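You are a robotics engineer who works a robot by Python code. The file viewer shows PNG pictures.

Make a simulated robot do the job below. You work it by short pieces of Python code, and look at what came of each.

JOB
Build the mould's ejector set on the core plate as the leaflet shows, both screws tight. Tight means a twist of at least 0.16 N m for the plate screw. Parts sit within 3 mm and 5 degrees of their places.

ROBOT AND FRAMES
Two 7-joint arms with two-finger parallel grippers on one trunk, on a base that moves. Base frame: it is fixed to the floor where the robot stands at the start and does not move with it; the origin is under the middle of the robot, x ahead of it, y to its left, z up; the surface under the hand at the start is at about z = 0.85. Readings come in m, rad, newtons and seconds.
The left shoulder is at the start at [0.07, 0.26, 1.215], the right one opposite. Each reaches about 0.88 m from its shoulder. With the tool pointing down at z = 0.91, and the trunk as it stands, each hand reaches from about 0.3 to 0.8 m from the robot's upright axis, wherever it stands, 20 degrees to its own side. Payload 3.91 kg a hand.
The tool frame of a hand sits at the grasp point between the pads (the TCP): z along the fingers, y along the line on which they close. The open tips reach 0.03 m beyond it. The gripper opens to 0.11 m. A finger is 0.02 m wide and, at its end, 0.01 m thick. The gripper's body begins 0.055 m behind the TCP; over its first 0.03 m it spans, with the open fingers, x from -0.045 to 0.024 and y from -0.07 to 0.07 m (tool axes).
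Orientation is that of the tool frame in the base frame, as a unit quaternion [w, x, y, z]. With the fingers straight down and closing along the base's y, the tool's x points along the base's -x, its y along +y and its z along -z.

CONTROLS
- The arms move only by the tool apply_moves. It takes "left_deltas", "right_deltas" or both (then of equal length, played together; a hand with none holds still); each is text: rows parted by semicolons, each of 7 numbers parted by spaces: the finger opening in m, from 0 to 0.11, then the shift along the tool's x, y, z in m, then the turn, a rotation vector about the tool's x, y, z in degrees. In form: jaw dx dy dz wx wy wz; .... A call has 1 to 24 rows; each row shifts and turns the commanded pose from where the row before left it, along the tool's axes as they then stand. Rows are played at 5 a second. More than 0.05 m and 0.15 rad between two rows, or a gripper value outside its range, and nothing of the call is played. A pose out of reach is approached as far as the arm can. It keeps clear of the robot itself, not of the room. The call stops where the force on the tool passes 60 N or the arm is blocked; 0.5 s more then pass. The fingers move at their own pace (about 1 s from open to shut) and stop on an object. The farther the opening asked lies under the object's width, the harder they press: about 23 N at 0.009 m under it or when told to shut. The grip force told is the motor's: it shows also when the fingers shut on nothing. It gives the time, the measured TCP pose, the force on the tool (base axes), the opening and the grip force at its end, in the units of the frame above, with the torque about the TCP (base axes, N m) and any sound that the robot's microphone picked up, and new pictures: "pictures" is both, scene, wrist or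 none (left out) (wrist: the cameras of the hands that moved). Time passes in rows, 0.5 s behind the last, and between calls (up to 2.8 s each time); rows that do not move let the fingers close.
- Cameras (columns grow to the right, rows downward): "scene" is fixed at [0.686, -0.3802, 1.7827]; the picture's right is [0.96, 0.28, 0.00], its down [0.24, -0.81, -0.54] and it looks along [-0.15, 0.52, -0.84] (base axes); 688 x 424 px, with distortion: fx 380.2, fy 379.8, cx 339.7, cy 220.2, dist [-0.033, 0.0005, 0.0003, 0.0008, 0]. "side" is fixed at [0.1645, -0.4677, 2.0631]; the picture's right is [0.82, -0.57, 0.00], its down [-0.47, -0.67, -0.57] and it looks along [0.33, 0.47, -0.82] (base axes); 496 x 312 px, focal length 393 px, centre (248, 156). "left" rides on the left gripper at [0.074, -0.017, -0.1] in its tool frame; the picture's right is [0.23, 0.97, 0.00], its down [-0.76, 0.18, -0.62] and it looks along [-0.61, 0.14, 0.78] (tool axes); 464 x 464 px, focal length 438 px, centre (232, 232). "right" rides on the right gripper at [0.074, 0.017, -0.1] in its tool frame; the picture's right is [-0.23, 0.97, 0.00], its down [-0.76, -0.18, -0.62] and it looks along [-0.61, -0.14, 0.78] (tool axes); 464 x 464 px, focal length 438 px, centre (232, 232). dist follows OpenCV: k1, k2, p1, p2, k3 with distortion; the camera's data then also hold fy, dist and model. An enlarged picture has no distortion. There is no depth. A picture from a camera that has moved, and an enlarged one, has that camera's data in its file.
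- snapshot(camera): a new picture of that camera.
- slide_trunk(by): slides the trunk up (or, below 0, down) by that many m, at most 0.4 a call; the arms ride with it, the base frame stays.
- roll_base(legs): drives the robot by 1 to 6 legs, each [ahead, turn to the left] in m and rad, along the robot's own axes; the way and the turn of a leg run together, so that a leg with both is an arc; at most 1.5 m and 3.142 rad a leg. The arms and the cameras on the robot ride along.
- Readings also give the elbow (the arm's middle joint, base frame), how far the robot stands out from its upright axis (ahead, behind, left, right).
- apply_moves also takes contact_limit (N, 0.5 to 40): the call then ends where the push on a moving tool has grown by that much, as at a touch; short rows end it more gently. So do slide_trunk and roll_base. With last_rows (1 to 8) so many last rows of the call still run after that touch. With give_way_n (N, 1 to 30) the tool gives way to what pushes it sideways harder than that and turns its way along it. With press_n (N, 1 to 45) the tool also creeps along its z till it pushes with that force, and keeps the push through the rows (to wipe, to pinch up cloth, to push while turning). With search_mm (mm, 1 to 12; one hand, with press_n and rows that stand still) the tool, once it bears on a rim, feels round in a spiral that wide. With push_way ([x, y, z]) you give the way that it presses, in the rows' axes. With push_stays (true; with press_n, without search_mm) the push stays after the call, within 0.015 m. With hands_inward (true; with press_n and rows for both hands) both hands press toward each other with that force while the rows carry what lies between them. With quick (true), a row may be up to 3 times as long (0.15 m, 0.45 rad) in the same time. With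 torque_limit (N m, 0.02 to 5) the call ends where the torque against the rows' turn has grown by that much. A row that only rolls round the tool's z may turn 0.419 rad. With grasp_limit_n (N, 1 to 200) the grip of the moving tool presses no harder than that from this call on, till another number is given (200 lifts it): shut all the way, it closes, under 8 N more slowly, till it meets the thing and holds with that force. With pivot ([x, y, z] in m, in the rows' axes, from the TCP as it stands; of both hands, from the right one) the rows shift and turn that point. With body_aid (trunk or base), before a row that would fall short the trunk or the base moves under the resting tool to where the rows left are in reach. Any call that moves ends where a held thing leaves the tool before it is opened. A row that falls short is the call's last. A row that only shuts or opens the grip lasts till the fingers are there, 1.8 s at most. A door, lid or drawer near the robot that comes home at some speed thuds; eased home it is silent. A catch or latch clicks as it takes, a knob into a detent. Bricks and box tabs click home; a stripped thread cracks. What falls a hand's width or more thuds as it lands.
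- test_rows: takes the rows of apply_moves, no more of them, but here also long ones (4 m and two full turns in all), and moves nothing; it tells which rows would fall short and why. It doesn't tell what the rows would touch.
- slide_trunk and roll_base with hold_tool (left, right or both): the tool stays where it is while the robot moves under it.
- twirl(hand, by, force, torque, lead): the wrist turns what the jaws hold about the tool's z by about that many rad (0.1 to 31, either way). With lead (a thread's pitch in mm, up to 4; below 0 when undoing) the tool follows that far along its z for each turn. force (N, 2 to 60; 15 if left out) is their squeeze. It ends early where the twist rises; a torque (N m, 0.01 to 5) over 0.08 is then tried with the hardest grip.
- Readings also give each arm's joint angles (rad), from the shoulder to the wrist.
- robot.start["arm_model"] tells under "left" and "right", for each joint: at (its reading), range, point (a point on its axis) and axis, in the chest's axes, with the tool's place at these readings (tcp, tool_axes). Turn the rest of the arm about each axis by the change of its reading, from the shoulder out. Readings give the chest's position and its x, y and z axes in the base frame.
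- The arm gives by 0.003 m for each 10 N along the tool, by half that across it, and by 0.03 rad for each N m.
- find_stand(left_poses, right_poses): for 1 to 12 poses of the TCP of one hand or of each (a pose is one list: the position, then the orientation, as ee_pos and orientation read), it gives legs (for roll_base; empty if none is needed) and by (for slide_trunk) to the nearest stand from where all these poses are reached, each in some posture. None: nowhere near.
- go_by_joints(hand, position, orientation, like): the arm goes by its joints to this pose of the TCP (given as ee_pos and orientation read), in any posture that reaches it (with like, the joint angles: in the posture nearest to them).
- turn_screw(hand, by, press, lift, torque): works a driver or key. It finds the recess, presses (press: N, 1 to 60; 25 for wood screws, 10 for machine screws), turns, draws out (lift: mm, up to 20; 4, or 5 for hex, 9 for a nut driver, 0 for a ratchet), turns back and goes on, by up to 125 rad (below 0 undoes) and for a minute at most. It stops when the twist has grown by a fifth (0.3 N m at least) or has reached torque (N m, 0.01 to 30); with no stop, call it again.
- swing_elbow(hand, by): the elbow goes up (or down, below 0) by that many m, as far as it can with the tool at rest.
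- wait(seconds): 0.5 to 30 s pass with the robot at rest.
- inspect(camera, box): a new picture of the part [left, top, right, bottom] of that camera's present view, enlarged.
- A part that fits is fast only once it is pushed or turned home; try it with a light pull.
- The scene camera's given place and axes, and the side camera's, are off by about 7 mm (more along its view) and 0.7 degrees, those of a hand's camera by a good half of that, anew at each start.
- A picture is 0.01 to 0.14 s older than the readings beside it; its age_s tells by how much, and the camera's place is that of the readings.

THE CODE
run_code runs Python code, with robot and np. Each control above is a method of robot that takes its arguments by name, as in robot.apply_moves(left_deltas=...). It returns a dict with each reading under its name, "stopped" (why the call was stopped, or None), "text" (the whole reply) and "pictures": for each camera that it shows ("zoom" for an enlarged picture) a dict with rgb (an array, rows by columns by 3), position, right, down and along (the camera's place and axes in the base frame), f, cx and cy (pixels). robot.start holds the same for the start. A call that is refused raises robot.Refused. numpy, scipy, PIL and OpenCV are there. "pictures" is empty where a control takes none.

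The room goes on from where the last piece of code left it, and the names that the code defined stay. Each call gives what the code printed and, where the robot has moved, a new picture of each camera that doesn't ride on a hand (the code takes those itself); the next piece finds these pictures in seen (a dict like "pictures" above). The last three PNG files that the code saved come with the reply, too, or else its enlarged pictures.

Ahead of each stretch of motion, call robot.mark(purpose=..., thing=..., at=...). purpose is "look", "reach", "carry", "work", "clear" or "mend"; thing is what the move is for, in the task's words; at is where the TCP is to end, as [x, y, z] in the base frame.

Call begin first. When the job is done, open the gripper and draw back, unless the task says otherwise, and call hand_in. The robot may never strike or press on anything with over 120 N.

Request:
begin()

```text
The code runs in /workdir/runs/start0.
time: 0.0
left_ee_pos: [0.5094, 0.3785, 1.2001]
left_orientation: [0.0, 0.0, 1.0, 0.0]
left_force: [-0.1, 0.8, -0.2]
left_moment: [0.0, -0.02, 0.01]
left_opening: 0.1101
left_finger_force: 0.0
left_joint angles: [2.482, 0.651, -2.299, 1.627, -1.459, 0.675, 2.321]
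left_elbow: [0.2808, 0.472, 1.4492]
right_ee_pos: [0.522, -0.0756, 1.1813]
right_orientation: [0.0, 0.0, 1.0, -0.001]
right_force: [-0.5, -0.4, 0.2]
right_moment: [-0.05, 0.01, 0.02]
right_opening: 0.1102
right_finger_force: 0.0
right_joint angles: [2.548, -0.04, -2.485, 1.635, -0.548, 0.922, -3.011]
right_elbow: [0.2984, -0.2259, 1.5152]
trunk travel left (down, up): [-0.725, 0.215]
robot x, y, heading: [-0.0015, -0.0036, 0.001]
stands out: [0.569, 0.284, 0.555, 0.325]
chest position: [0.0002, -0.0, 1.2153]
chest axes: [[1.0, 0.0, -0.0002], [0.0, 1.0, -0.0002], [0.0002, 0.0002, 1.0]]
at 0 s; pictures: scene, side
```

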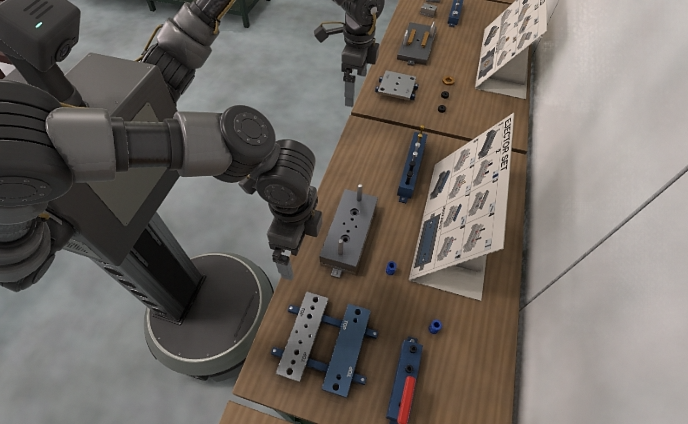

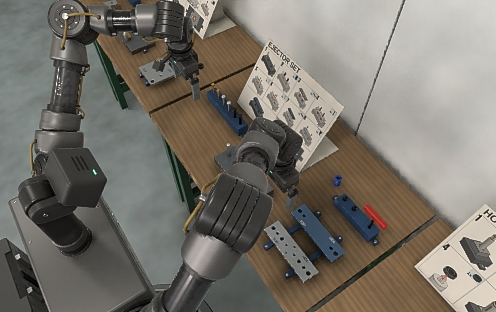

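```python
from PIL import Image
import cv2
print(robot.start.keys())
print({k:(v.keys()) for k,v in robot.start['pictures'].items()})
def save(p,name):
    Image.fromarray(p['rgb'] if isinstance(p,dict) else p).save(name)
r=robot.inspect(camera='side',box=[235,35,350,170])
z=r['pictures']['zoom']; print(z['rgb'].shape,{k:v for k,v in z.items() if k!='rgb'}); save(z,'a.png')
r=robot.inspect(camera='scene',box=[405,105,525,295])
z=r['pictures']['zoom']; print(z['rgb'].shape); save(z,'b.png')
r=robot.snapshot(camera='right')
z=r['pictures']['right']; print(z['rgb'].shape,{k:v for k,v in z.items() if k!='rgb'}); save(z,'c.png')
```

```text
dict_keys(['stopped', 'text', 'time', 'left_ee_pos', 'left_orientation', 'left_force', 'left_moment', 'left_opening', 'left_finger_force', 'left_joint angles', 'left_elbow', 'right_ee_pos', 'right_orientation', 'right_force', 'right_moment', 'right_opening', 'right_finger_force', 'right_joint angles', 'right_elbow', 'trunk travel left (down, up)', 'robot x, y, heading', 'stands out', 'chest position', 'chest axes', 'pictures', 'arm_model'])
{'scene': dict_keys(['position', 'right', 'down', 'along', 'f', 'cx', 'cy', 'fy', 'dist', 'model', 'age_s', 'rgb']), 'right': dict_keys(['position', 'right', 'down', 'along', 'f', 'cx', 'cy', 'age_s', 'rgb']), 'left': dict_keys(['position', 'right', 'down', 'along', 'f', 'cx', 'cy', 'age_s', 'rgb']), 'side': dict_keys(['position', 'right', 'down', 'along', 'f', 'cx', 'cy', 'age_s', 'rgb'])}
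(312, 496, 3) {'position': array([ 0.1645, -0.4677,  2.0631]), 'right': array([ 0.8214, -0.5703,  0.    ]), 'down': array([-0.4675, -0.6733, -0.5728]), 'along': array([ 0.3267,  0.4705, -0.8197]), 'f': 907.8, 'cx': 145.2, 'cy': 279.6, 'age_s': 0.032}
(420, 688, 3)
(464, 464, 3) {'position': array([ 0.4484, -0.0572,  1.2805]), 'right': array([ 2.267e-01,  9.740e-01, -6.000e-04]), 'down': array([ 0.7613, -0.1769,  0.6238]), 'along': array([ 0.6074, -0.1418, -0.7816]), 'f': 438.2, 'cx': 232.0, 'cy': 232.0, 'age_s': 0.038}
at 0 s; pictures: a.png, b.png, c.png
```

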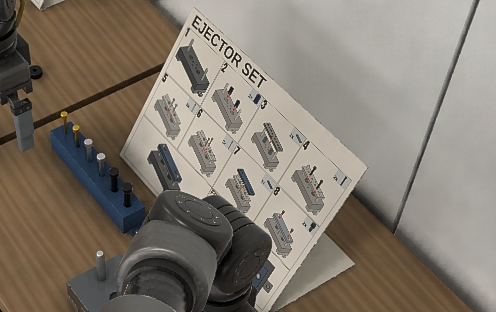

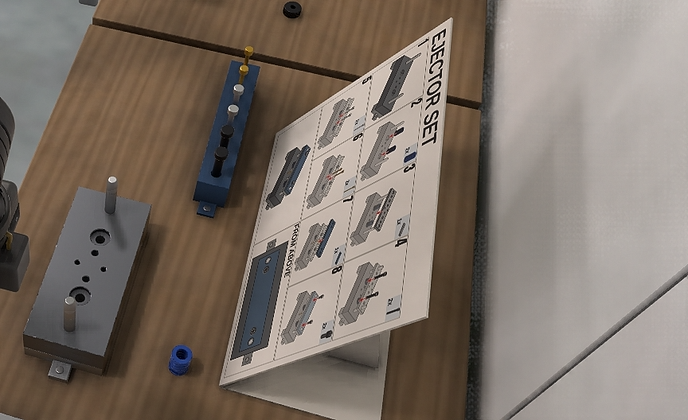

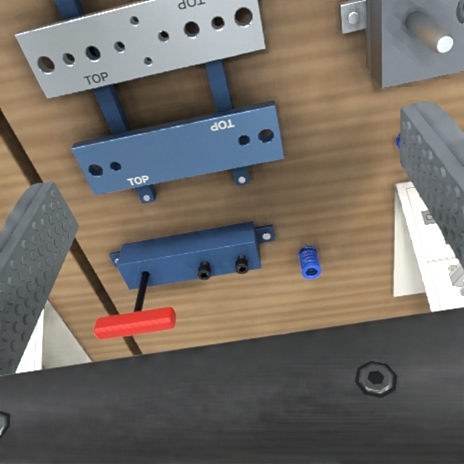

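```python
r=robot.snapshot(camera='left')
z=r['pictures']['left']; save(z,'c.png')
print({k:v for k,v in z.items() if k!='rgb'})
r=robot.inspect(camera='scene',box=[430,115,520,171])
z=r['pictures']['zoom']; print(z['rgb'].shape,{k:v for k,v in z.items() if k!='rgb'}); save(z,'a.png')
r=robot.inspect(camera='side',box=[245,40,305,100])
z=r['pictures']['zoom']; print(z['rgb'].shape,{k:v for k,v in z.items() if k!='rgb'}); save(z,'b.png')
```

```text
{'position': array([0.436 , 0.3626, 1.2987]), 'right': array([-2.284e-01,  9.736e-01, -3.000e-04]), 'down': array([0.7612, 0.1788, 0.6233]), 'along': array([ 0.607 ,  0.1421, -0.7819]), 'f': 438.2, 'cx': 232.0, 'cy': 232.0, 'age_s': 0.02}
(420, 688, 3) {'position': array([ 0.686 , -0.3802,  1.7827]), 'right': array([0.9601, 0.2797, 0.    ]), 'down': array([ 0.2358, -0.8094, -0.5378]), 'along': array([-0.1504,  0.5163, -0.8431]), 'f': 2806.4, 'cx': -661.5, 'cy': 784.8, 'age_s': 0.027}
(312, 496, 3) {'position': array([ 0.1645, -0.4677,  2.0631]), 'right': array([ 0.8214, -0.5703,  0.    ]), 'down': array([-0.4675, -0.6733, -0.5728]), 'along': array([ 0.3267,  0.4705, -0.8197]), 'f': 2042.6, 'cx': 107.6, 'cy': 603.2, 'age_s': 0.032}
at 0 s; pictures: c.png, a.png, b.png
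```

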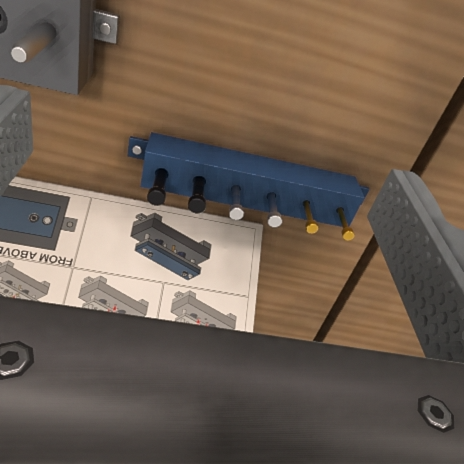

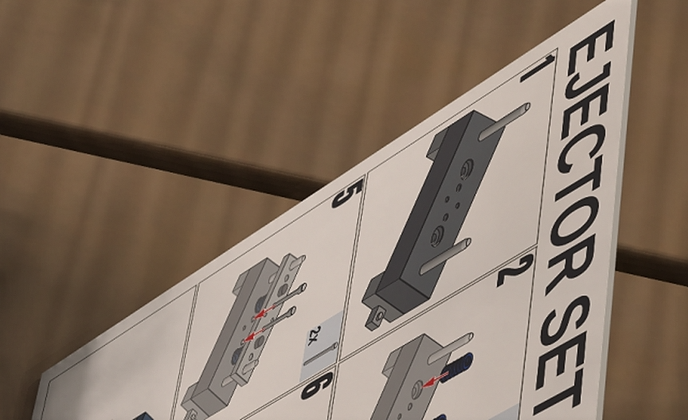

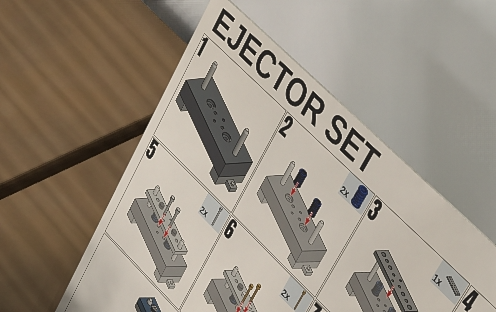

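```python
def cam_axes(p): return np.array([p['right'],p['down'],p['along']],float)
def ray(p,u,v):
    x=(u-p['cx'])/p['f']; y=(v-p['cy'])/p.get('fy',p['f'])
    if 'dist' in p and p['dist'] is not None:
        K=np.array([[p['f'],0,p['cx']],[0,p.get('fy',p['f']),p['cy']],[0,0,1]])
        x,y=cv2.undistortPoints(np.array([[[u,v]]],float),K,np.array(p['dist'],float))[0,0]
    d=cam_axes(p).T@np.array([x,y,1.0]); return np.array(p['position'],float),d/np.linalg.norm(d)
def onz(p,u,v,z):
    o,d=ray(p,u,v); return o+d*(z-o[2])/d[2]
def proj(p,P):
    P=np.asarray(P,float); c=(P-np.array(p['position']))@cam_axes(p).T
    x=c[...,0]/c[...,2]; y=c[...,1]/c[...,2]
    if 'dist' in p and p['dist'] is not None:
        k1,k2,p1,p2,k3=p['dist']; r2=x*x+y*y; s=1+k1*r2+k2*r2*r2+k3*r2**3
        x,y=x*s+2*p1*x*y+p2*(r2+2*x*x), y*s+p1*(r2+2*y*y)+2*p2*x*y
    return np.stack([p['f']*x+p['cx'],p.get('fy',p['f'])*y+p['cy']],-1)
def tri(obs):
    A=np.zeros((3,3));b=np.zeros(3);R=[]
    for p,u,v in obs:
        o,d=ray(p,u,v); M=np.eye(3)-np.outer(d,d); A+=M;b+=M@o;R.append((o,M))
    X=np.linalg.solve(A,b); return X,[round(float(np.linalg.norm(M@(X-o))),4) for o,M in R]
def zoom(cam,box): return robot.inspect(camera=cam,box=list(box))['pictures']['zoom']
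S0=robot.start['pictures']['scene']; D0=robot.start['pictures']['side']; R0=robot.start['pictures']['right']; L0=robot.start['pictures']['left']
def warp(zs,P):
    out=np.zeros(P.shape[:2]+(3,),np.uint8); best=np.full(P.shape[:2],-1.0)
    for z in zs:
        uv=proj(z,P).astype(np.float32); h,w=z['rgb'].shape[:2]
        m=np.minimum(np.minimum(uv[...,0],w-1-uv[...,0]),np.minimum(uv[...,1],h-1-uv[...,1]))
        im=cv2.remap(z['rgb'],uv[...,0],uv[...,1],cv2.INTER_CUBIC)
        k=(m>best)&(m>=0); out[k]=im[k]; best[k]=m[k]
    return out
zs=[zoom('scene',(x,y,x+100,y+61)) for x in (405,425) for y in (105,145,185,225)]
TL,_=tri([(S0,514,113.5),(D0,269,39)]); TR,e=tri([(S0,503,248),(D0,343.5,107)]); print(TL,TR,_,e)
BL,e=tri([(S0,432,165),(D0,237,102)]); print(BL,e)
BR=onz(S0,411,279,BL[2]); print(BR)
# homography in normalised image coords
def npt(u,v):
    o,d=ray(S0,u,v); c=cam_axes(S0)@d; return c[:2]/c[2]
W,H=1600,1130
Hm=cv2.getPerspectiveTransform(np.float32([[0,0],[W,0],[W,H],[0,H]]),np.float32([npt(514,113.5),npt(503,248),npt(411,279),npt(432,165)]))
gx,gy=np.meshgrid(np.arange(W),np.arange(H)); q=np.stack([gx,gy,np.ones_like(gx)],-1)@Hm.T; q=q/q[...,2:]
P=q@cam_axes(S0)+np.array(S0['position'])
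leaf=warp(zs,P); save(leaf,'a.png')
```

```text
[0.9042449  0.46152356 1.11994903] [0.89606937 0.05151412 1.12570285] [0.0012, 0.0012] [0.0016, 0.0016]
[0.74385666 0.44261216 0.8922072 ] [0.0038, 0.0038]
[0.7498643  0.04590903 0.8922072 ]
at 0 s; pictures: a.png
```

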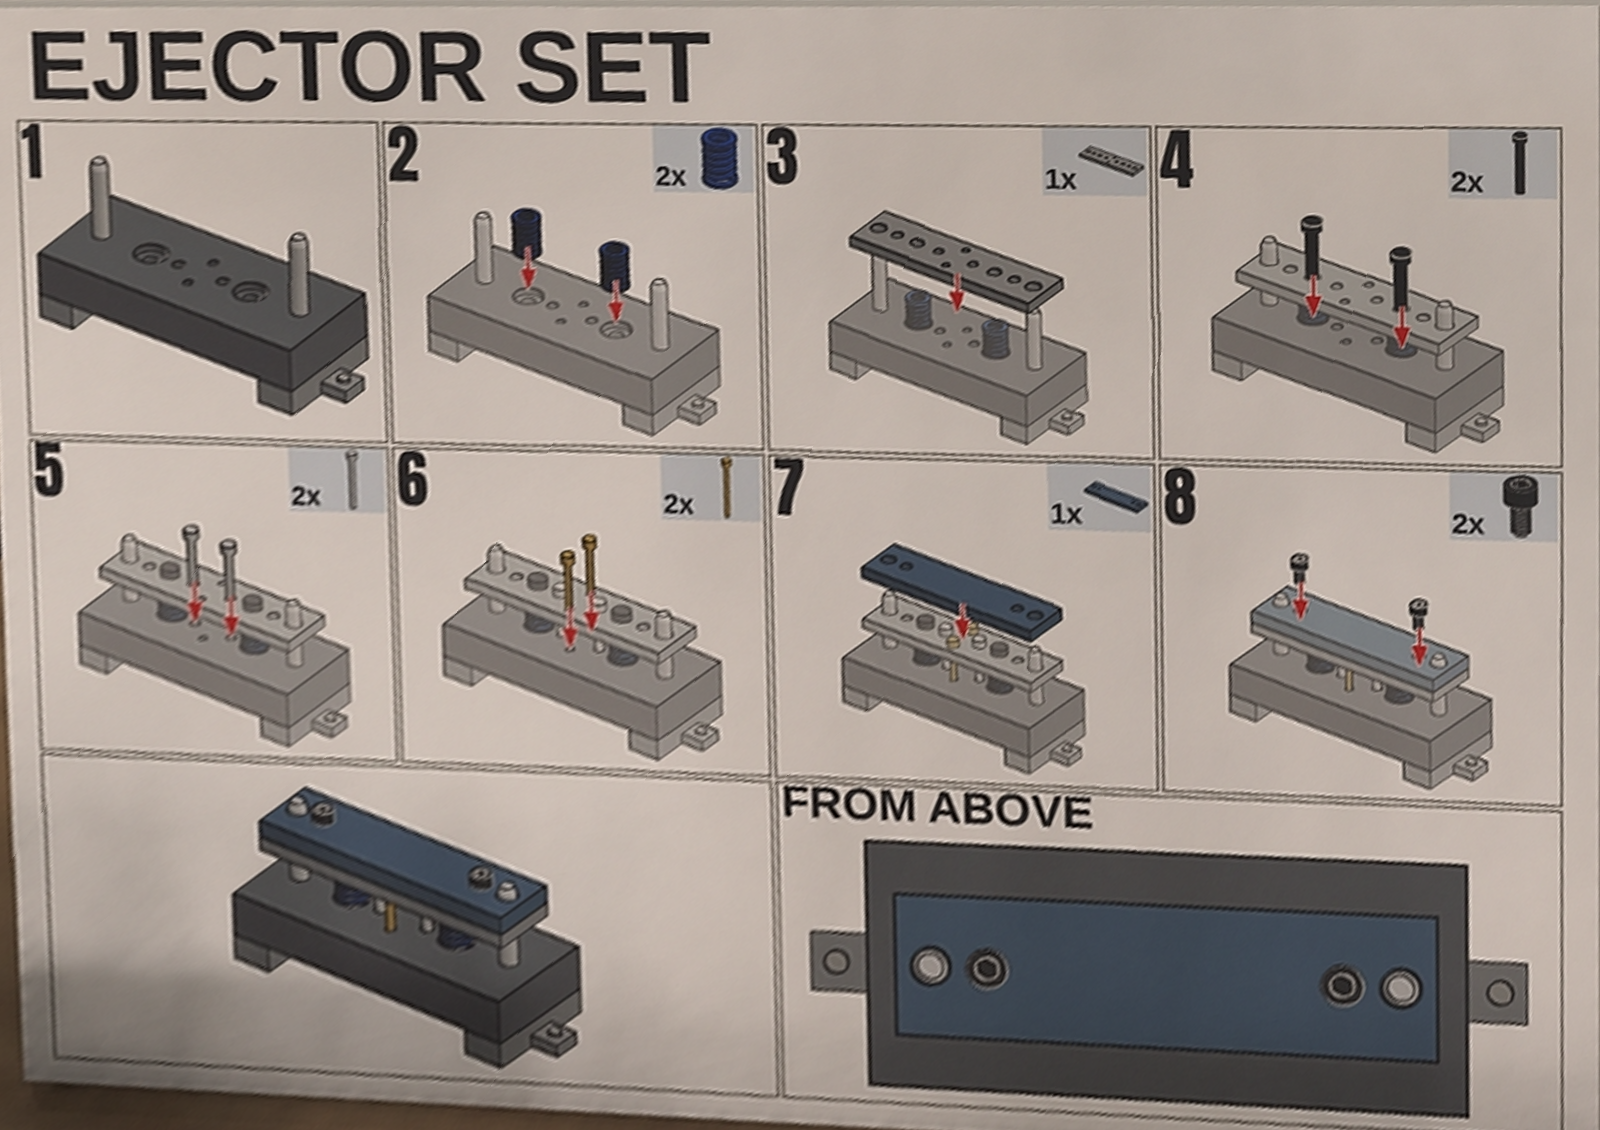

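```python
Zc=zoom('scene',(300,180,420,285)); save(Zc,'a.png')
Zp=zoom('scene',(262,285,392,400)); save(Zp,'b.png')
Zk=zoom('scene',(360,310,480,424)); save(Zk,'c.png')
```

```text
at 0 s; pictures: a.png, b.png, c.png
```

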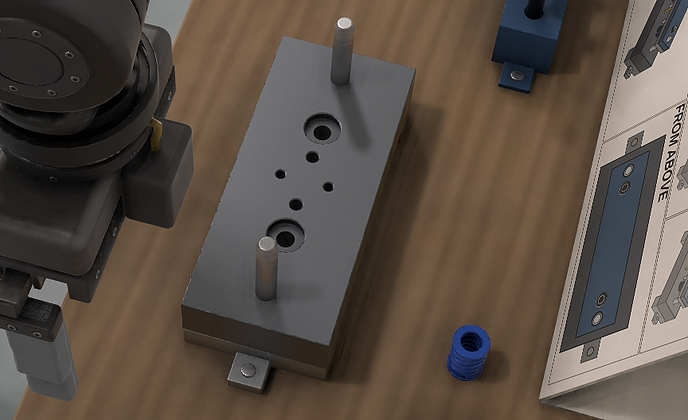

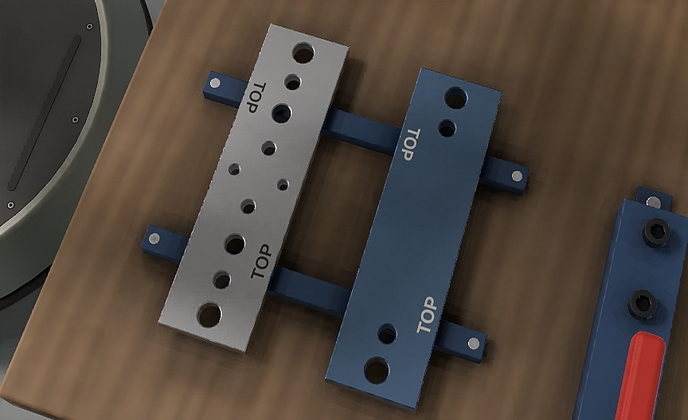

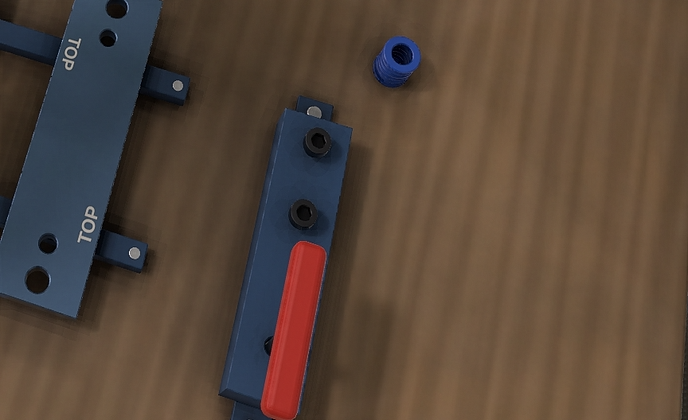

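```python
Ra=zoom('right',(0,0,290,290)); save(Ra,'a.png')
Rb=zoom('right',(80,200,200,350)); save(Rb,'b.png')
Rc=zoom('right',(180,200,330,300)); save(Rc,'c.png')
print(Ra['rgb'].shape)
```

```text
(464, 464, 3)
at 0 s; pictures: a.png, b.png, c.png
```

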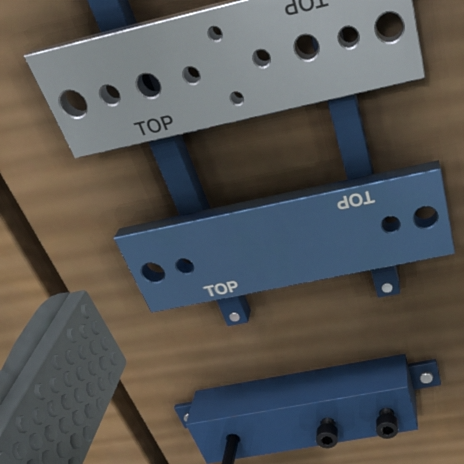

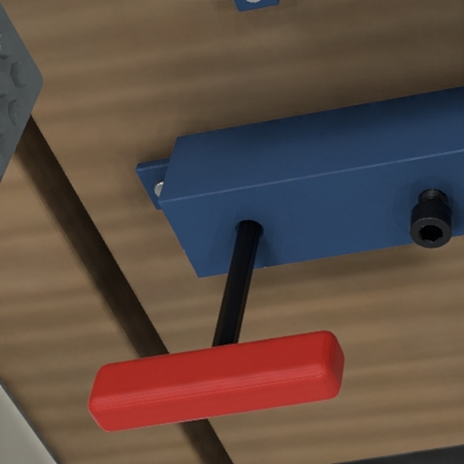

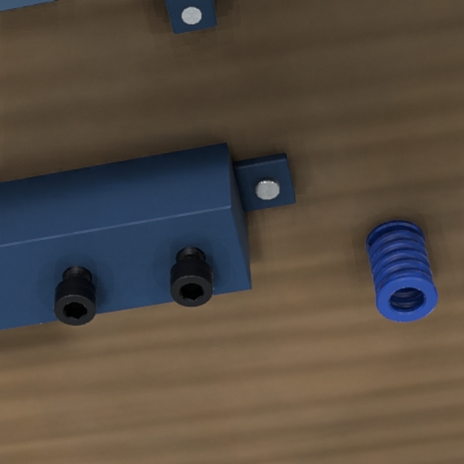

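```python
La=zoom('left',(120,110,250,240)); save(La,'a.png')
Lb=zoom('left',(250,140,380,270)); save(Lb,'b.png')
Lc=zoom('left',(0,0,130,130)); save(Lc,'c.png')
```

```text
at 0 s; pictures: a.png, b.png, c.png
```

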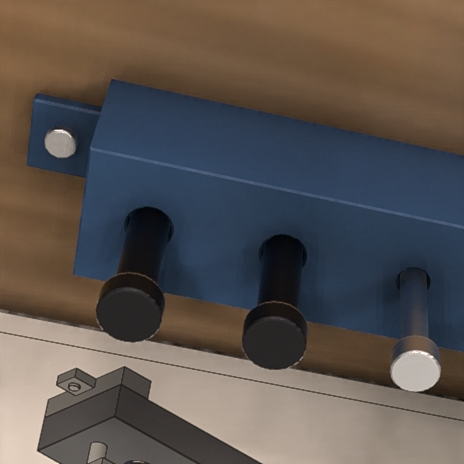

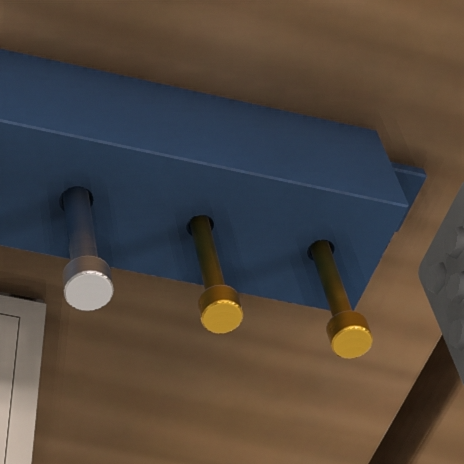

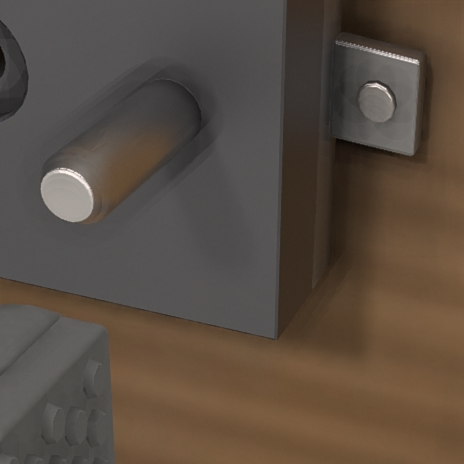

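```python
Zr=zoom('scene',(365,120,465,210)); save(Zr,'a.png')
Dr=zoom('side',(190,80,280,170)); save(Dr,'b.png')
Rd=zoom('right',(334,0,464,130)); save(Rd,'c.png')
```

```text
at 0 s; pictures: a.png, b.png, c.png
```

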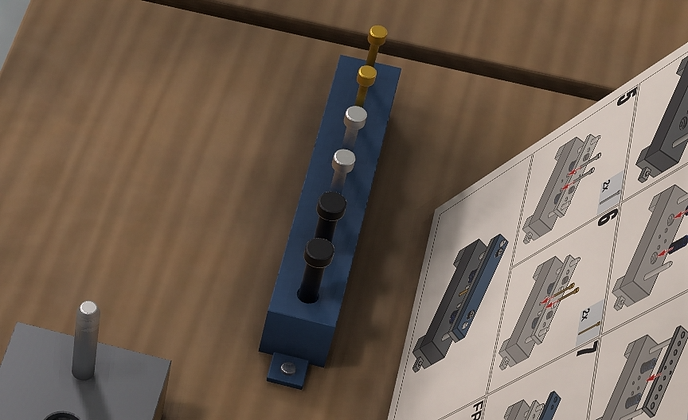

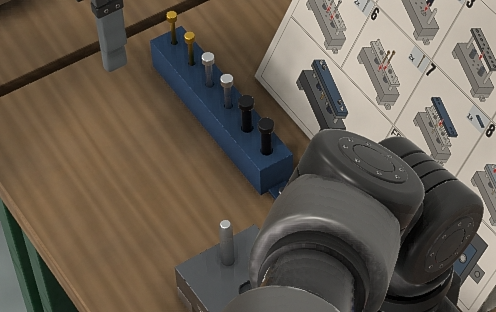

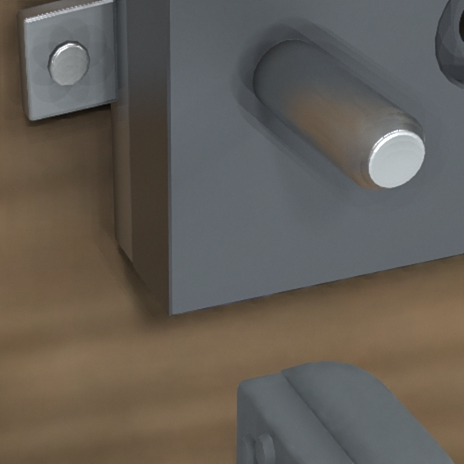

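```python
Dp=zoom('side',(255,195,365,290)); save(Dp,'a.png')
Dk=zoom('side',(315,168,405,250)); save(Dk,'b.png')
Re=zoom('right',(120,0,290,170)); save(Re,'c.png')
```

```text
at 0 s; pictures: a.png, b.png, c.png
```

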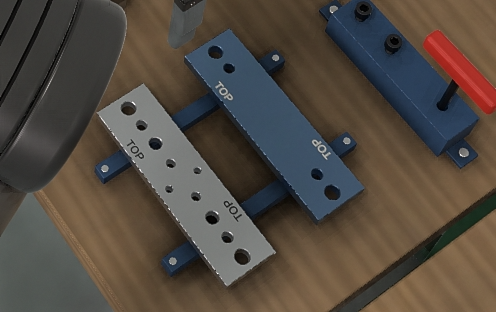

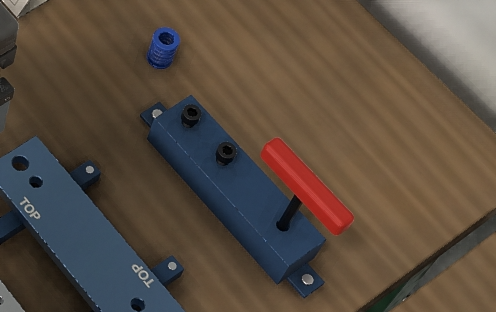

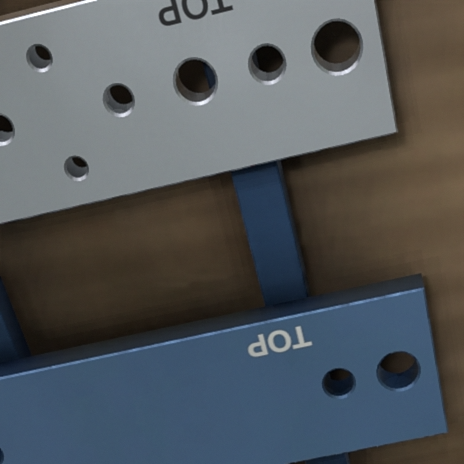

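```python
from scipy.optimize import least_squares
from scipy.spatial.transform import Rotation as Rot
for p in (Zc,Zp,Zk,Zr,S0): p['cam']='scene'
for p in (Dr,Dp,Dk,D0): p['cam']='side'
for p in (Ra,Rb,Rc,Rd,Re,R0): p['cam']='right'
for p in (La,Lb,Lc,L0): p['cam']='left'
OBS={
'postA':[(Zc,344.5,23),(Zr,88,308),(Dr,226,225),(Lc,68,195)],
'postB':[(Zc,266,244),(Rd,396,159)],
'c_pp':[(Zc,416,69),(Lc,276,338),(Zr,170,361)],
'c_pm':[(Zc,331,345),(Rd,171,314)],
'c_mp':[(Zc,284,37),(Zr,16,324),(Dr,176,268)],
'c_tab':[(Zc,248.5,370),(Rd,68,64)],
'k1':[(La,130,314),(Zr,319,248),(Dr,267,123)],
'k2':[(La,275,343),(Zr,332,202),(Dr,247,101)],
's1':[(La,415,371),(Zr,344,158),(Dr,226,79)],
's2':[(Lb,89,290),(Zr,355,114),(Dr,208,58)],
'b1':[(Lb,221,316),(Zr,366.5,73),(Dr,189,36)],
'b2':[(Lb,351,342),(Zr,377,33),(Dr,171,15)],
'r_tab':[(La,60,143),(Zr,288,368),(Zc,517,75)],
'r_c1':[(La,91,148),(Zr,267,311),(Dr,261,168)],
'r_c2':[(La,74,274),(Zr,335,326),(Dr,293,153)],
'r_c3':[(Lb,407,205),(Zr,340,55),(Dr,150,41)],
'g1':[(Zp,303,53),(Ra,389.5,25.5),(Re,337,46),(Dp,128,108)],
'g2':[(Zp,209,314),(Ra,73,103),(Dp,242,257)],
'gs1':[(Zp,292.5,82),(Re,267,63),(Dp,141.5,125)],
'gs2':[(Zp,221.5,280),(Ra,109.5,94),(Dp,227.5,237)],
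'gk1':[(Zp,281.5,113),(Re,195.5,81),(Dp,155.5,143.5)],
'gk2':[(Zp,234.5,244),(Ra,148.5,84),(Dp,212,217.5)],
'gp1':[(Zp,268.5,148),(Re,119,99),(Dp,170.5,163.5)],
'gp2':[(Zp,248,206),(Ra,191.5,74),(Dp,196,196.5)],
'gb1':[(Zp,234.5,169),(Re,39.5,57),(Dp,168.5,189)],
'gb2':[(Zp,283,185),(Re,76.5,167.5),(Dp,197.5,171)],
'g_pp':[(Zp,349,46),(Re,397,131),(Dp,143,84)],
'g_pm':[(Zp,245,352),(Ra,76,157),(Dp,276,253)],
'g_mm':[(Zp,159,323),(Ra,25,56),(Dp,226,287)],
'u1':[(Zp,455.5,98),(Ra,426,216),(Re,398,370),(Dp,215,52)],
'u2':[(Zp,376,370),(Ra,153,271),(Dp,331,192)],
'us1':[(Zp,447.5,128.5),(Re,339,382),(Dp,229,68.5)],
'us2':[(Zp,387,334),(Ra,185,265.5),(Dp,317,174.5)],
'u_pp':[(Zp,503,91),(Re,447,432),(Dp,230,29)],
'u_mp':[(Zp,421,68),(Re,425,288),(Dp,184,54)],
'u_mm':[(Zp,325,379),(Ra,114,237),(Dp,318,221)],
'spr2':[(Zk,402,52),(Rc,406,299),(Dk,166,37)],
'sc1':[(Zk,317,141),(Rc,192,291),(Dk,192,113)],
'sc2':[(Zk,304,213),(Rc,75,310),(Dk,227,151)],
'rb1':[(Zp,517,176),(Ra,387,288),(Dp,275,58)],
'rb2':[(Zp,473,343),(Ra,234,317),(Dp,346,141)],
'rb3':[(Zp,215,83),(Dp,105,168)],
'rb4':[(Zp,154,238),(Dp,173,261)],
'kb':[(Zk,314,112),(Rc,267,189),(Dk,157,114)],
'keyhole':[(Rb,249,230),(Dk,284,225),(Dp,443,106)],
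'kr1':[(Rc,232,206),(Zk,285,109),(Dk,153,122)],
'kr2':[(Rc,251,290),(Zk,352,128),(Dk,191,95)],
}
CAMS=['scene','side','right','left']
CE={c:np.zeros(6) for c in CAMS}
def fix(p,e=None):
    e=CE[p['cam']] if e is None else e
    A=cam_axes(p); q=dict(p)
    q['position']=np.array(p['position'])+A.T@e[:3]
    A2=(A.T@Rot.from_rotvec(e[3:]).as_matrix()).T
    q['right'],q['down'],q['along']=A2
    return q
def bundle(OBS,extra=None,verbose=True):
    names=list(OBS)
    X0=np.array([tri([(fix(p),u,v) for p,u,v in OBS[n]])[0] for n in names])
    sig={'scene':[.005,.005,.008]+[.008]*3,'side':[.005,.005,.008]+[.008]*3,'right':[.0025]*3+[.0045]*3,'left':[.0025]*3+[.0045]*3}
    def res(x,det=False):
        E={c:x[6*i:6*i+6] for i,c in enumerate(CAMS)}; X=x[24:].reshape(-1,3); out=[]; cache={}; dd=[]
        for n,P in zip(names,X):
            for p,u,v in OBS[n]:
                if id(p) not in cache: cache[id(p)]=fix(p,E[p['cam']])
                r=(proj(cache[id(p)],P)-[u,v]); out+=list(r/p.get('sig',1.0)); dd.append((n,p['cam'],np.round(r,1)))
        for c in CAMS: out+=list(E[c]/np.array(sig[c]))
        if extra: out+=list(extra(dict(zip(names,X))))
        return dd if det else np.array(out)
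    x0=np.concatenate([CE[c] for c in CAMS]+[X0.ravel()])
    s=least_squares(res,x0,x_scale=0.001,loss='soft_l1',f_scale=1.5)
    for i,c in enumerate(CAMS): CE[c]=s.x[6*i:6*i+6].copy()
    X=dict(zip(names,s.x[24:].reshape(-1,3)))
    if verbose:
        print('cost',s.cost)
        for c in CAMS: print(c,np.round(CE[c][:3]*1000,1),np.round(np.degrees(CE[c][3:]),2))
        print([d for d in res(s.x,True) if np.abs(d[2]).max()>2])
    return X
def level(X):
    out=[]
    for grp in (['g1','g2','gs1','gs2','gk1','gk2','gp1','gp2','gb1','gb2','g_pp','g_pm','g_mm'],['u1','u2','us1','us2','u_pp','u_mp','u_mm'],['postA','postB'],['c_pp','c_pm','c_mp'],['r_c1','r_c2','r_c3'],['rb1','rb2','rb3','rb4'],['kr1','kr2','keyhole']):
        z=np.array([X[n][2] for n in grp]); out+=list((z-z.mean())/0.0002)
    return out
X=bundle(OBS,level)
for n in X: print(n,np.round(X[n],4))
```

```text
cost 36.458505060224255
scene [-0.5 -1.8 -2.5] [ 0.1   0.07 -0.43]
side [-2.1 -2.9 -0.8] [-0.08 -0.23 -0.24]
right [-0.6  0.  -0.9] [-0.04 -0.01  0.07]
left [-0.7 -0.3  2. ] [ 0.08 -0.02 -0.02]
[('c_pm', 'scene', array([-2.5,  0.3])), ('r_c1', 'side', array([-0.7,  2.7])), ('kr1', 'side', array([ 1.1, -3.6]))]
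postA [0.5631 0.2376 0.9781]
postB [0.5614 0.06   0.9781]
c_pp [0.6123 0.2611 0.9144]
c_pm [0.61   0.0352 0.9143]
c_mp [0.5144 0.2614 0.9143]
c_tab [0.5605 0.0229 0.8717]
k1 [0.6825 0.3453 0.9491]
k2 [0.6833 0.3848 0.9485]
s1 [0.6837 0.4241 0.9485]
s2 [0.6837 0.4637 0.9483]
b1 [0.6842 0.5028 0.9481]
b2 [0.6846 0.5422 0.9482]
r_tab [0.6823 0.3127 0.8673]
r_c1 [0.6611 0.3255 0.9037]
r_c2 [0.704  0.3252 0.9038]
r_c3 [0.6626 0.5611 0.9037]
g1 [ 0.5348 -0.0683  0.8863]
g2 [ 0.5329 -0.2465  0.8864]
gs1 [ 0.5348 -0.0902  0.8863]
gs2 [ 0.5332 -0.2249  0.8863]
gk1 [ 0.5347 -0.1129  0.8864]
gk2 [ 0.5333 -0.2019  0.8863]
gp1 [ 0.5343 -0.1376  0.8864]
gp2 [ 0.5336 -0.1771  0.8863]
gb1 [ 0.5173 -0.1573  0.8864]
gb2 [ 0.551  -0.1578  0.8863]
g_pp [ 0.5635 -0.055   0.8863]
g_pm [ 0.5616 -0.2605  0.8863]
g_mm [ 0.5048 -0.2598  0.8863]
u1 [ 0.6438 -0.0695  0.8877]
u2 [ 0.6415 -0.2473  0.8877]
us1 [ 0.6438 -0.0912  0.8876]
us2 [ 0.6423 -0.2259  0.8877]
u_pp [ 0.6729 -0.0564  0.8877]
u_mp [ 0.6159 -0.0551  0.8877]
u_mm [ 0.6133 -0.2611  0.8876]
spr2 [ 0.8318 -0.0478  0.894 ]
sc1 [ 0.7868 -0.1255  0.9164]
sc2 [ 0.7867 -0.17    0.9162]
rb1 [ 0.6957 -0.1049  0.8755]
rb2 [ 0.6943 -0.2136  0.8755]
rb3 [ 0.4821 -0.1025  0.8756]
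rb4 [ 0.4808 -0.2112  0.8756]
kb [ 0.7866 -0.0938  0.8662]
keyhole [ 0.7865 -0.2447  0.8979]
kr1 [ 0.7652 -0.1055  0.8979]
kr2 [ 0.8086 -0.1062  0.8979]
at 0 s; pictures: none, as the robot has not moved
```

```python
from PIL import ImageDraw
def Z(cam,box):
    z=zoom(cam,box); z['cam']=cam; return z
def zoom_at(cam,P,half=None,size=0.03,base=None):
    b=base if base is not None else snap(cam)
    u,v=proj(fix(b),P); d=np.linalg.norm(np.array(P)-b['position'])
    h,w=b['rgb'].shape[:2]
    hx=max(size*b['f']/d*w/h,w/12.) if half is None else half; hy=hx*h/w
    l=int(np.clip(u-hx,0,w-2*hx)); t=int(np.clip(v-hy,0,h-2*hy))
    return Z(cam,(l,t,int(l+2*hx),int(t+2*hy)))
def snap(cam):
    p=robot.snapshot(camera=cam)['pictures'][cam]; p['cam']=cam; return p
def ortho(p,C,half=0.02,n=400,e1=(0,-1,0),e2=(-1,0,0),grid=0.005,gain=1.0,label=''):
    # e1: picture right, e2: picture down
    e1=np.array(e1,float);e2=np.array(e2,float)
    g=(np.arange(n)+.5-n/2)/(n/2)*half; a,b=np.meshgrid(g,g)
    P=np.array(C)+a[...,None]*e1+b[...,None]*e2
    im=warp([fix(q) for q in (p if isinstance(p,list) else [p])],P)
    if gain!=1: im=(255*(im/255.)**(1/gain)).astype(np.uint8)
    I=Image.fromarray(im); D=ImageDraw.Draw(I,'RGBA')
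    if grid:
        for k in range(-int(half/grid),int(half/grid)+1):
            t=n/2+k*grid/half*n/2-.5; col=(255,255,0,150) if k==0 else (0,255,0,70)
            D.line([(t,0),(t,n)],fill=col); D.line([(0,t),(n,t)],fill=col)
    D.text((3,3),label,fill=(255,255,255,255))
    return np.array(I)
def sheet(ims,cols,name):
    h,w=ims[0].shape[:2]; rows=-(-len(ims)//cols); out=np.zeros((rows*h,cols*w,3),np.uint8)
    for i,m in enumerate(ims): out[i//cols*h:i//cols*h+h,i%cols*w:i%cols*w+w]=m[:h,:w]
    save(out,name)
ims=[ortho(Rc,X['spr2'],label='spr2'),ortho(Rc,X['sc1'],gain=1.8,label='sc1'),ortho(Re,X['g1'],label='g1'),ortho(Re,X['gk1'],label='gk1'),
 ortho(La,X['k1'],gain=1.6,label='k1'),ortho(Lb,X['s2'],label='s2'),ortho(Lb,X['b1'],label='b1'),ortho(Re,(X['gp1']+X['gp2'])/2,half=.025,label='gcentre 25')]
sheet(ims,4,'a.png')
CC=(X['postA']+X['postB'])/2; CC[2]=0.9143
Zc2=zoom_at('scene',CC,size=0.06,base=S0)
sheet([ortho(Zc2,CC,half=0.065,n=900)],1,'b.png')
def side_view(p,C,half=0.04,**k):
    d=np.array(C)-fix(p)['position']; d[2]=0; d/=np.linalg.norm(d)
    return ortho(p,C,half=half,e1=(d[1],-d[0],0),e2=(0,0,-1),**k)
sheet([side_view(Rc,X['spr2'],label='spr2'),side_view(Rc,X['sc1'],gain=1.8),side_view(La,X['k2'],half=.05,gain=1.5),side_view(Lb,X['s2'],half=.05),side_view(Lb,X['b1'],half=.05),side_view(Zc,X['postA']-[0,0,.03])],3,'c.png')
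```

```text
at 0 s; pictures: a.png, b.png, c.png
```

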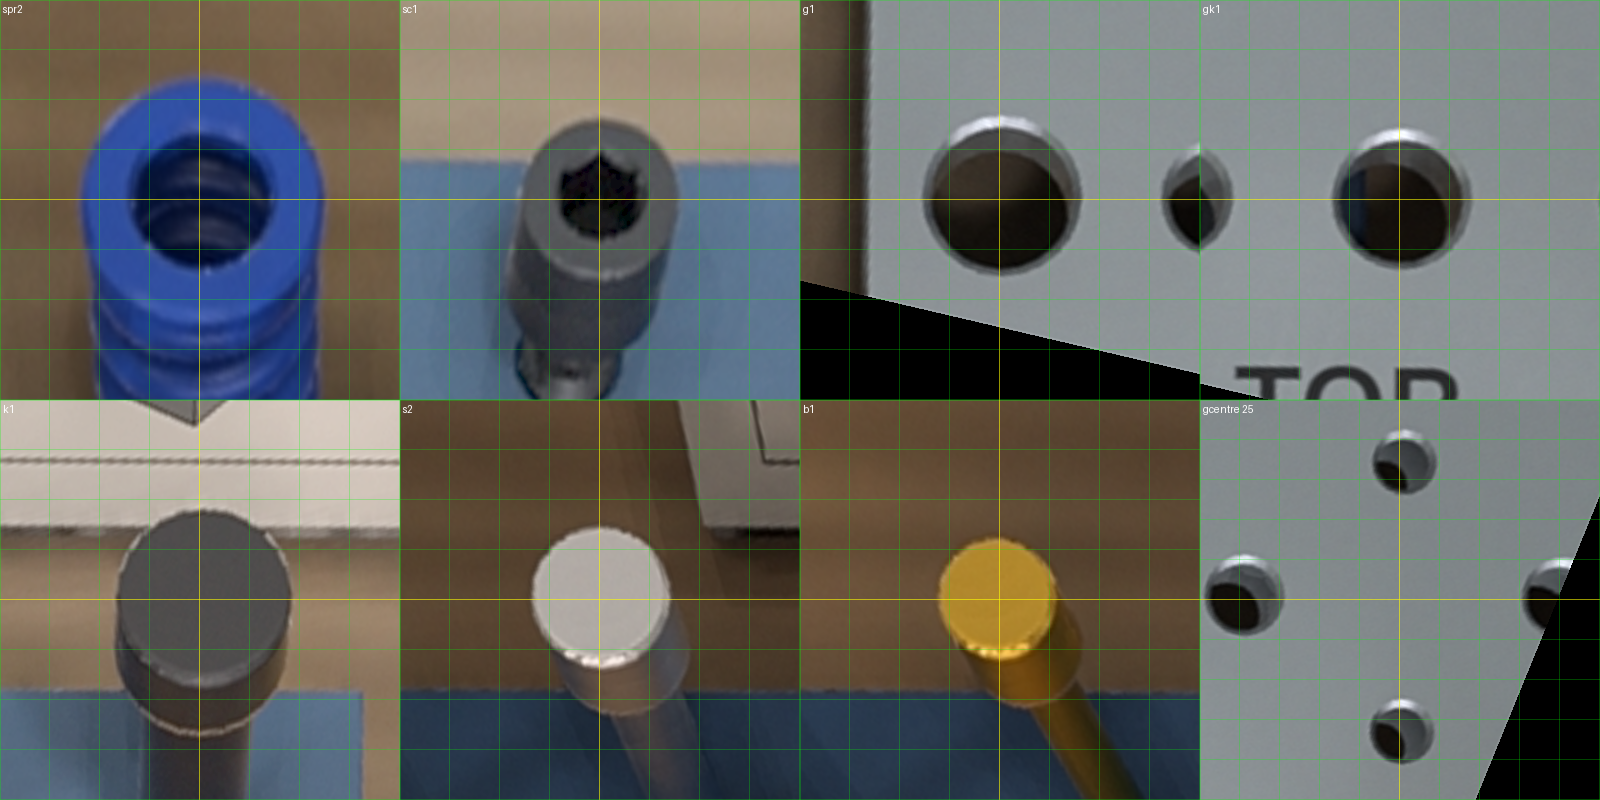

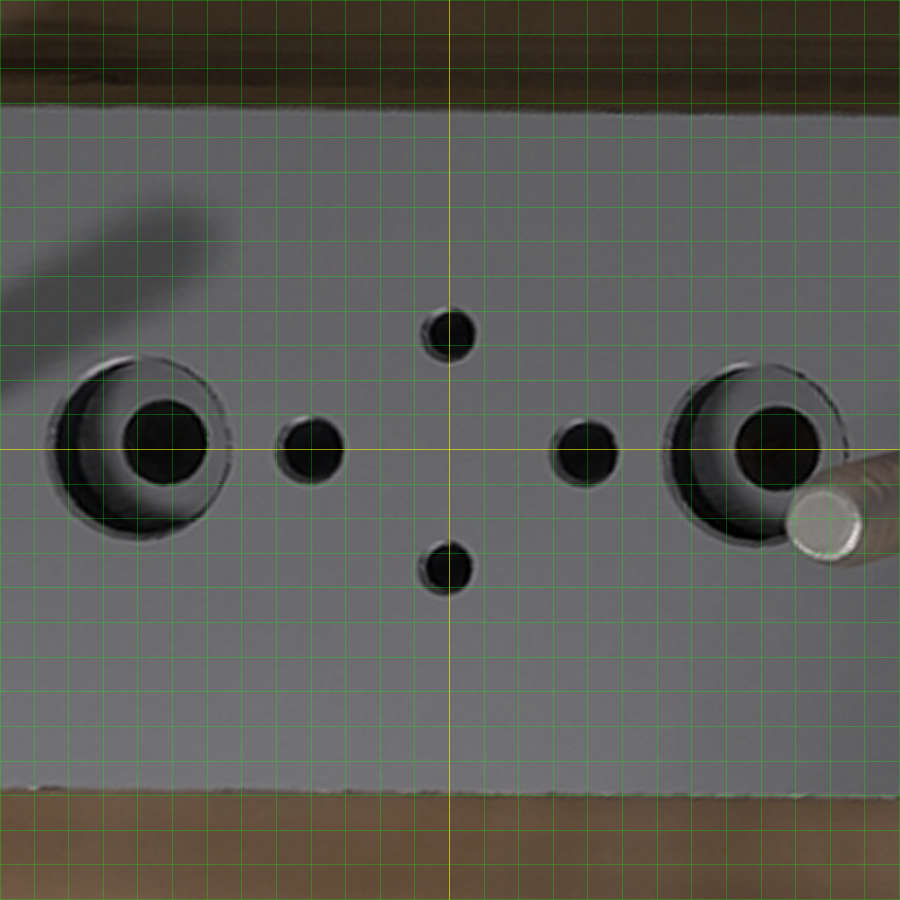

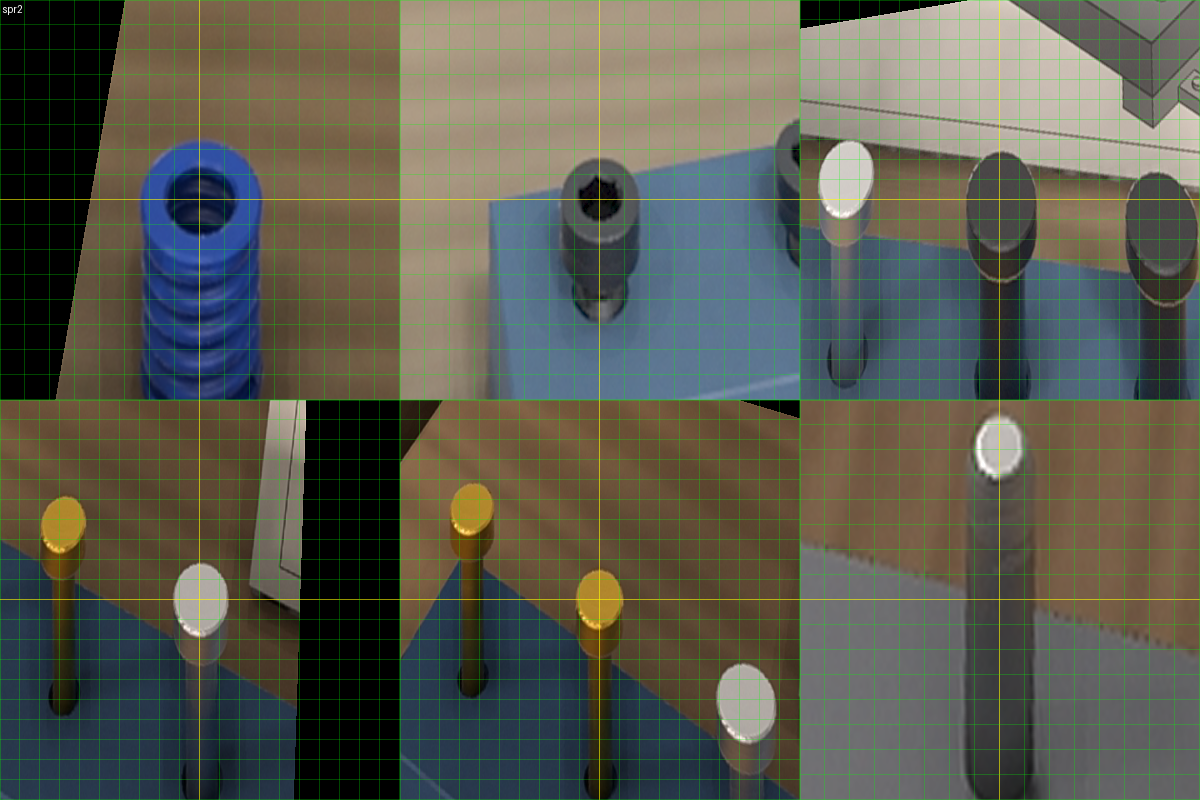

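```python
for h in ('left','right'):
    m=robot.start['arm_model'][h]
    print(h,m)
def vert(p,u,v,xy):
    o,d=ray(fix(p),u,v); t=((np.array(xy[:2])-o[:2])@d[:2])/(d[:2]@d[:2]); P=o+t*d; return round(P[2],4),round(np.linalg.norm(P[:2]-xy[:2]),4)
print('rack bottom',vert(La,113,80,X['r_c1']),'keyrack bottom',vert(Rc,227,144,X['kr1']))
print('blue bottom',vert(Re,421,275,X['u_mp']))
print('spring1',onz(fix(Zc),470,341,0.894))
Dk2=zoom_at('side',[0.7865,-0.2447,0.97],size=0.07,base=D0); save(Dk2,'a.png')
Sk2=Z('scene',(350,354,464,424)); save(Sk2,'b.png')
Dg=zoom_at('side',X['g_mm'],size=0.03,base=D0); save(Dg,'c.png')
```

```text
left {'at': [2.48186, 0.65014, -2.29947, 1.62682, -1.45997, 0.67527, 2.32076], 'range': [[-1.15192, 2.96706], [-0.40143, 2.56563], [-2.56563, 2.56563], [0.03491, 2.51327], [-1.46608, 1.46608], [-2.00713, 2.00713], [-3.00197, 3.00197]], 'point': [[0.0698, 0.1876, 0.0001], [0.0698, 0.26, 0.0001], [0.1252, 0.3287, 0.0715], [0.2792, 0.4706, 0.2366], [0.4755, 0.3428, 0.236], [0.5085, 0.3783, 0.1755], [0.5085, 0.3783, 0.1205]], 'axis': [[0.0, -1.0, -0.0002], [-0.7903, -0.0001, 0.6128], [-0.4877, -0.6053, -0.6291], [0.3426, 0.5301, -0.7756], [-0.5319, -0.5711, -0.6253], [-0.7317, 0.6816, -0.0001], [-0.0001, -0.0001, 1.0]], 'slides': [False, False, False, False, False, False, False], 'tcp': [0.5085, 0.3783, -0.0145], 'tool_axes': [[-1.0, 0.0, -0.0001], [0.0, 1.0, 0.0001], [0.0001, 0.0001, -1.0]]}
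right {'at': [2.54783, -0.04049, -2.485, 1.63537, -0.54856, 0.92171, -3.00999], 'range': [[-1.15192, 2.96706], [-0.40143, 2.56563], [-2.56563, 2.56563], [0.03491, 2.51327], [-1.46608, 1.46608], [-2.00713, 2.00713], [-3.00197, 3.00197]], 'point': [[0.0698, -0.188, 0.0001], [0.0698, -0.2603, 0.0], [0.1332, -0.2558, 0.0941], [0.3012, -0.2262, 0.2991], [0.4603, -0.083, 0.2041], [0.5215, -0.0749, 0.1572], [0.5215, -0.0749, 0.1022]], 'axis': [[0.0, -1.0, -0.0002], [0.829, 0.0001, -0.5593], [0.5588, 0.0403, 0.8283], [-0.5239, 0.7914, 0.3149], [0.5991, 0.0796, 0.7967], [-0.1314, 0.9913, -0.0003], [0.0002, -0.0003, -1.0]], 'slides': [False, False, False, False, False, False, False], 'tcp': [0.5215, -0.075, -0.0328], 'tool_axes': [[-1.0, -0.0001, -0.0002], [-0.0001, 1.0, -0.0003], [0.0002, -0.0003, -1.0]]}
rack bottom (np.float64(0.861), np.float64(0.0)) keyrack bottom (np.float64(0.8605), np.float64(0.0001))
blue bottom (np.float64(0.8761), np.float64(0.0004))
spring1 [0.69537418 0.07418823 0.894     ]
at 0 s; pictures: a.png, b.png, c.png
```

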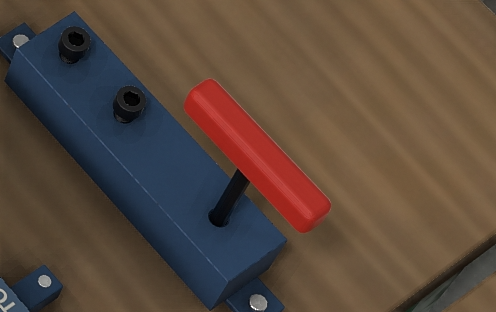

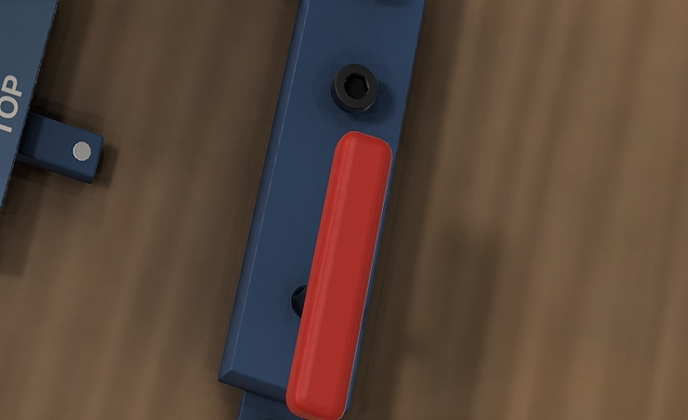

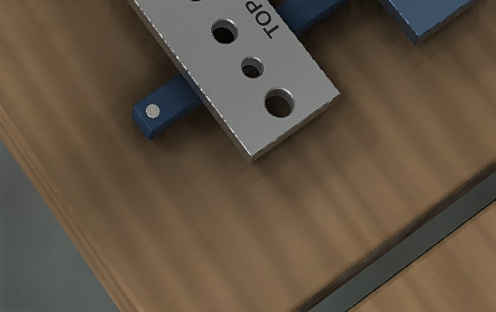

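```python
Dk2['cam']='side'
print(tri([(fix(Sk2),340,272),(fix(Rb),219,398),(fix(Dk2),262,149)]))
YAW=np.radians(-0.55)
def Rdown(yaw):  # yaw=0: tool x along -x ; negative = clockwise from above
    return Rot.from_euler('z',yaw)*Rot.from_quat([0,1,0,0])
def q2R(q): return Rot.from_quat([q[1],q[2],q[3],q[0]])
def R2q(R): q=R.as_quat(); return [float(q[3]),float(q[0]),float(q[1]),float(q[2])]
RX=Rdown(-np.pi/2+YAW); print(np.round(RX.as_matrix(),3))
def PQ(p,R=RX): return [float(a) for a in p]+R2q(R)
rp=[PQ([0.832,-0.048,0.905]),PQ([0.695,0.074,0.905]),PQ([0.562,0.193,0.96]),PQ([0.534,-0.158,0.90]),PQ([0.7865,-0.245,1.06]),PQ([0.7865,-0.17,0.94]),PQ([0.562,0.216,1.12]),PQ([0.562,0.216,1.0])]
lp=[PQ([0.684,0.345,0.97]),PQ([0.684,0.542,0.97]),PQ([0.684,0.542,1.06]),PQ([0.562,0.104,0.98]),PQ([0.562,0.104,1.08])]
r=robot.find_stand(left_poses=lp,right_poses=rp); print(r['text'])
```

```text
(array([ 0.78668228, -0.2440684 ,  0.97980963]), [0.0016, 0.0016, 0.0009])
[[ 0.01  1.    0.  ]
 [ 1.   -0.01  0.  ]
 [ 0.    0.   -1.  ]]
legs: [[0.0, 0.785], [0.3182, 0.0], [0.0, -0.785]]
by: 0.0
at 0 s; pictures: scene, side
```

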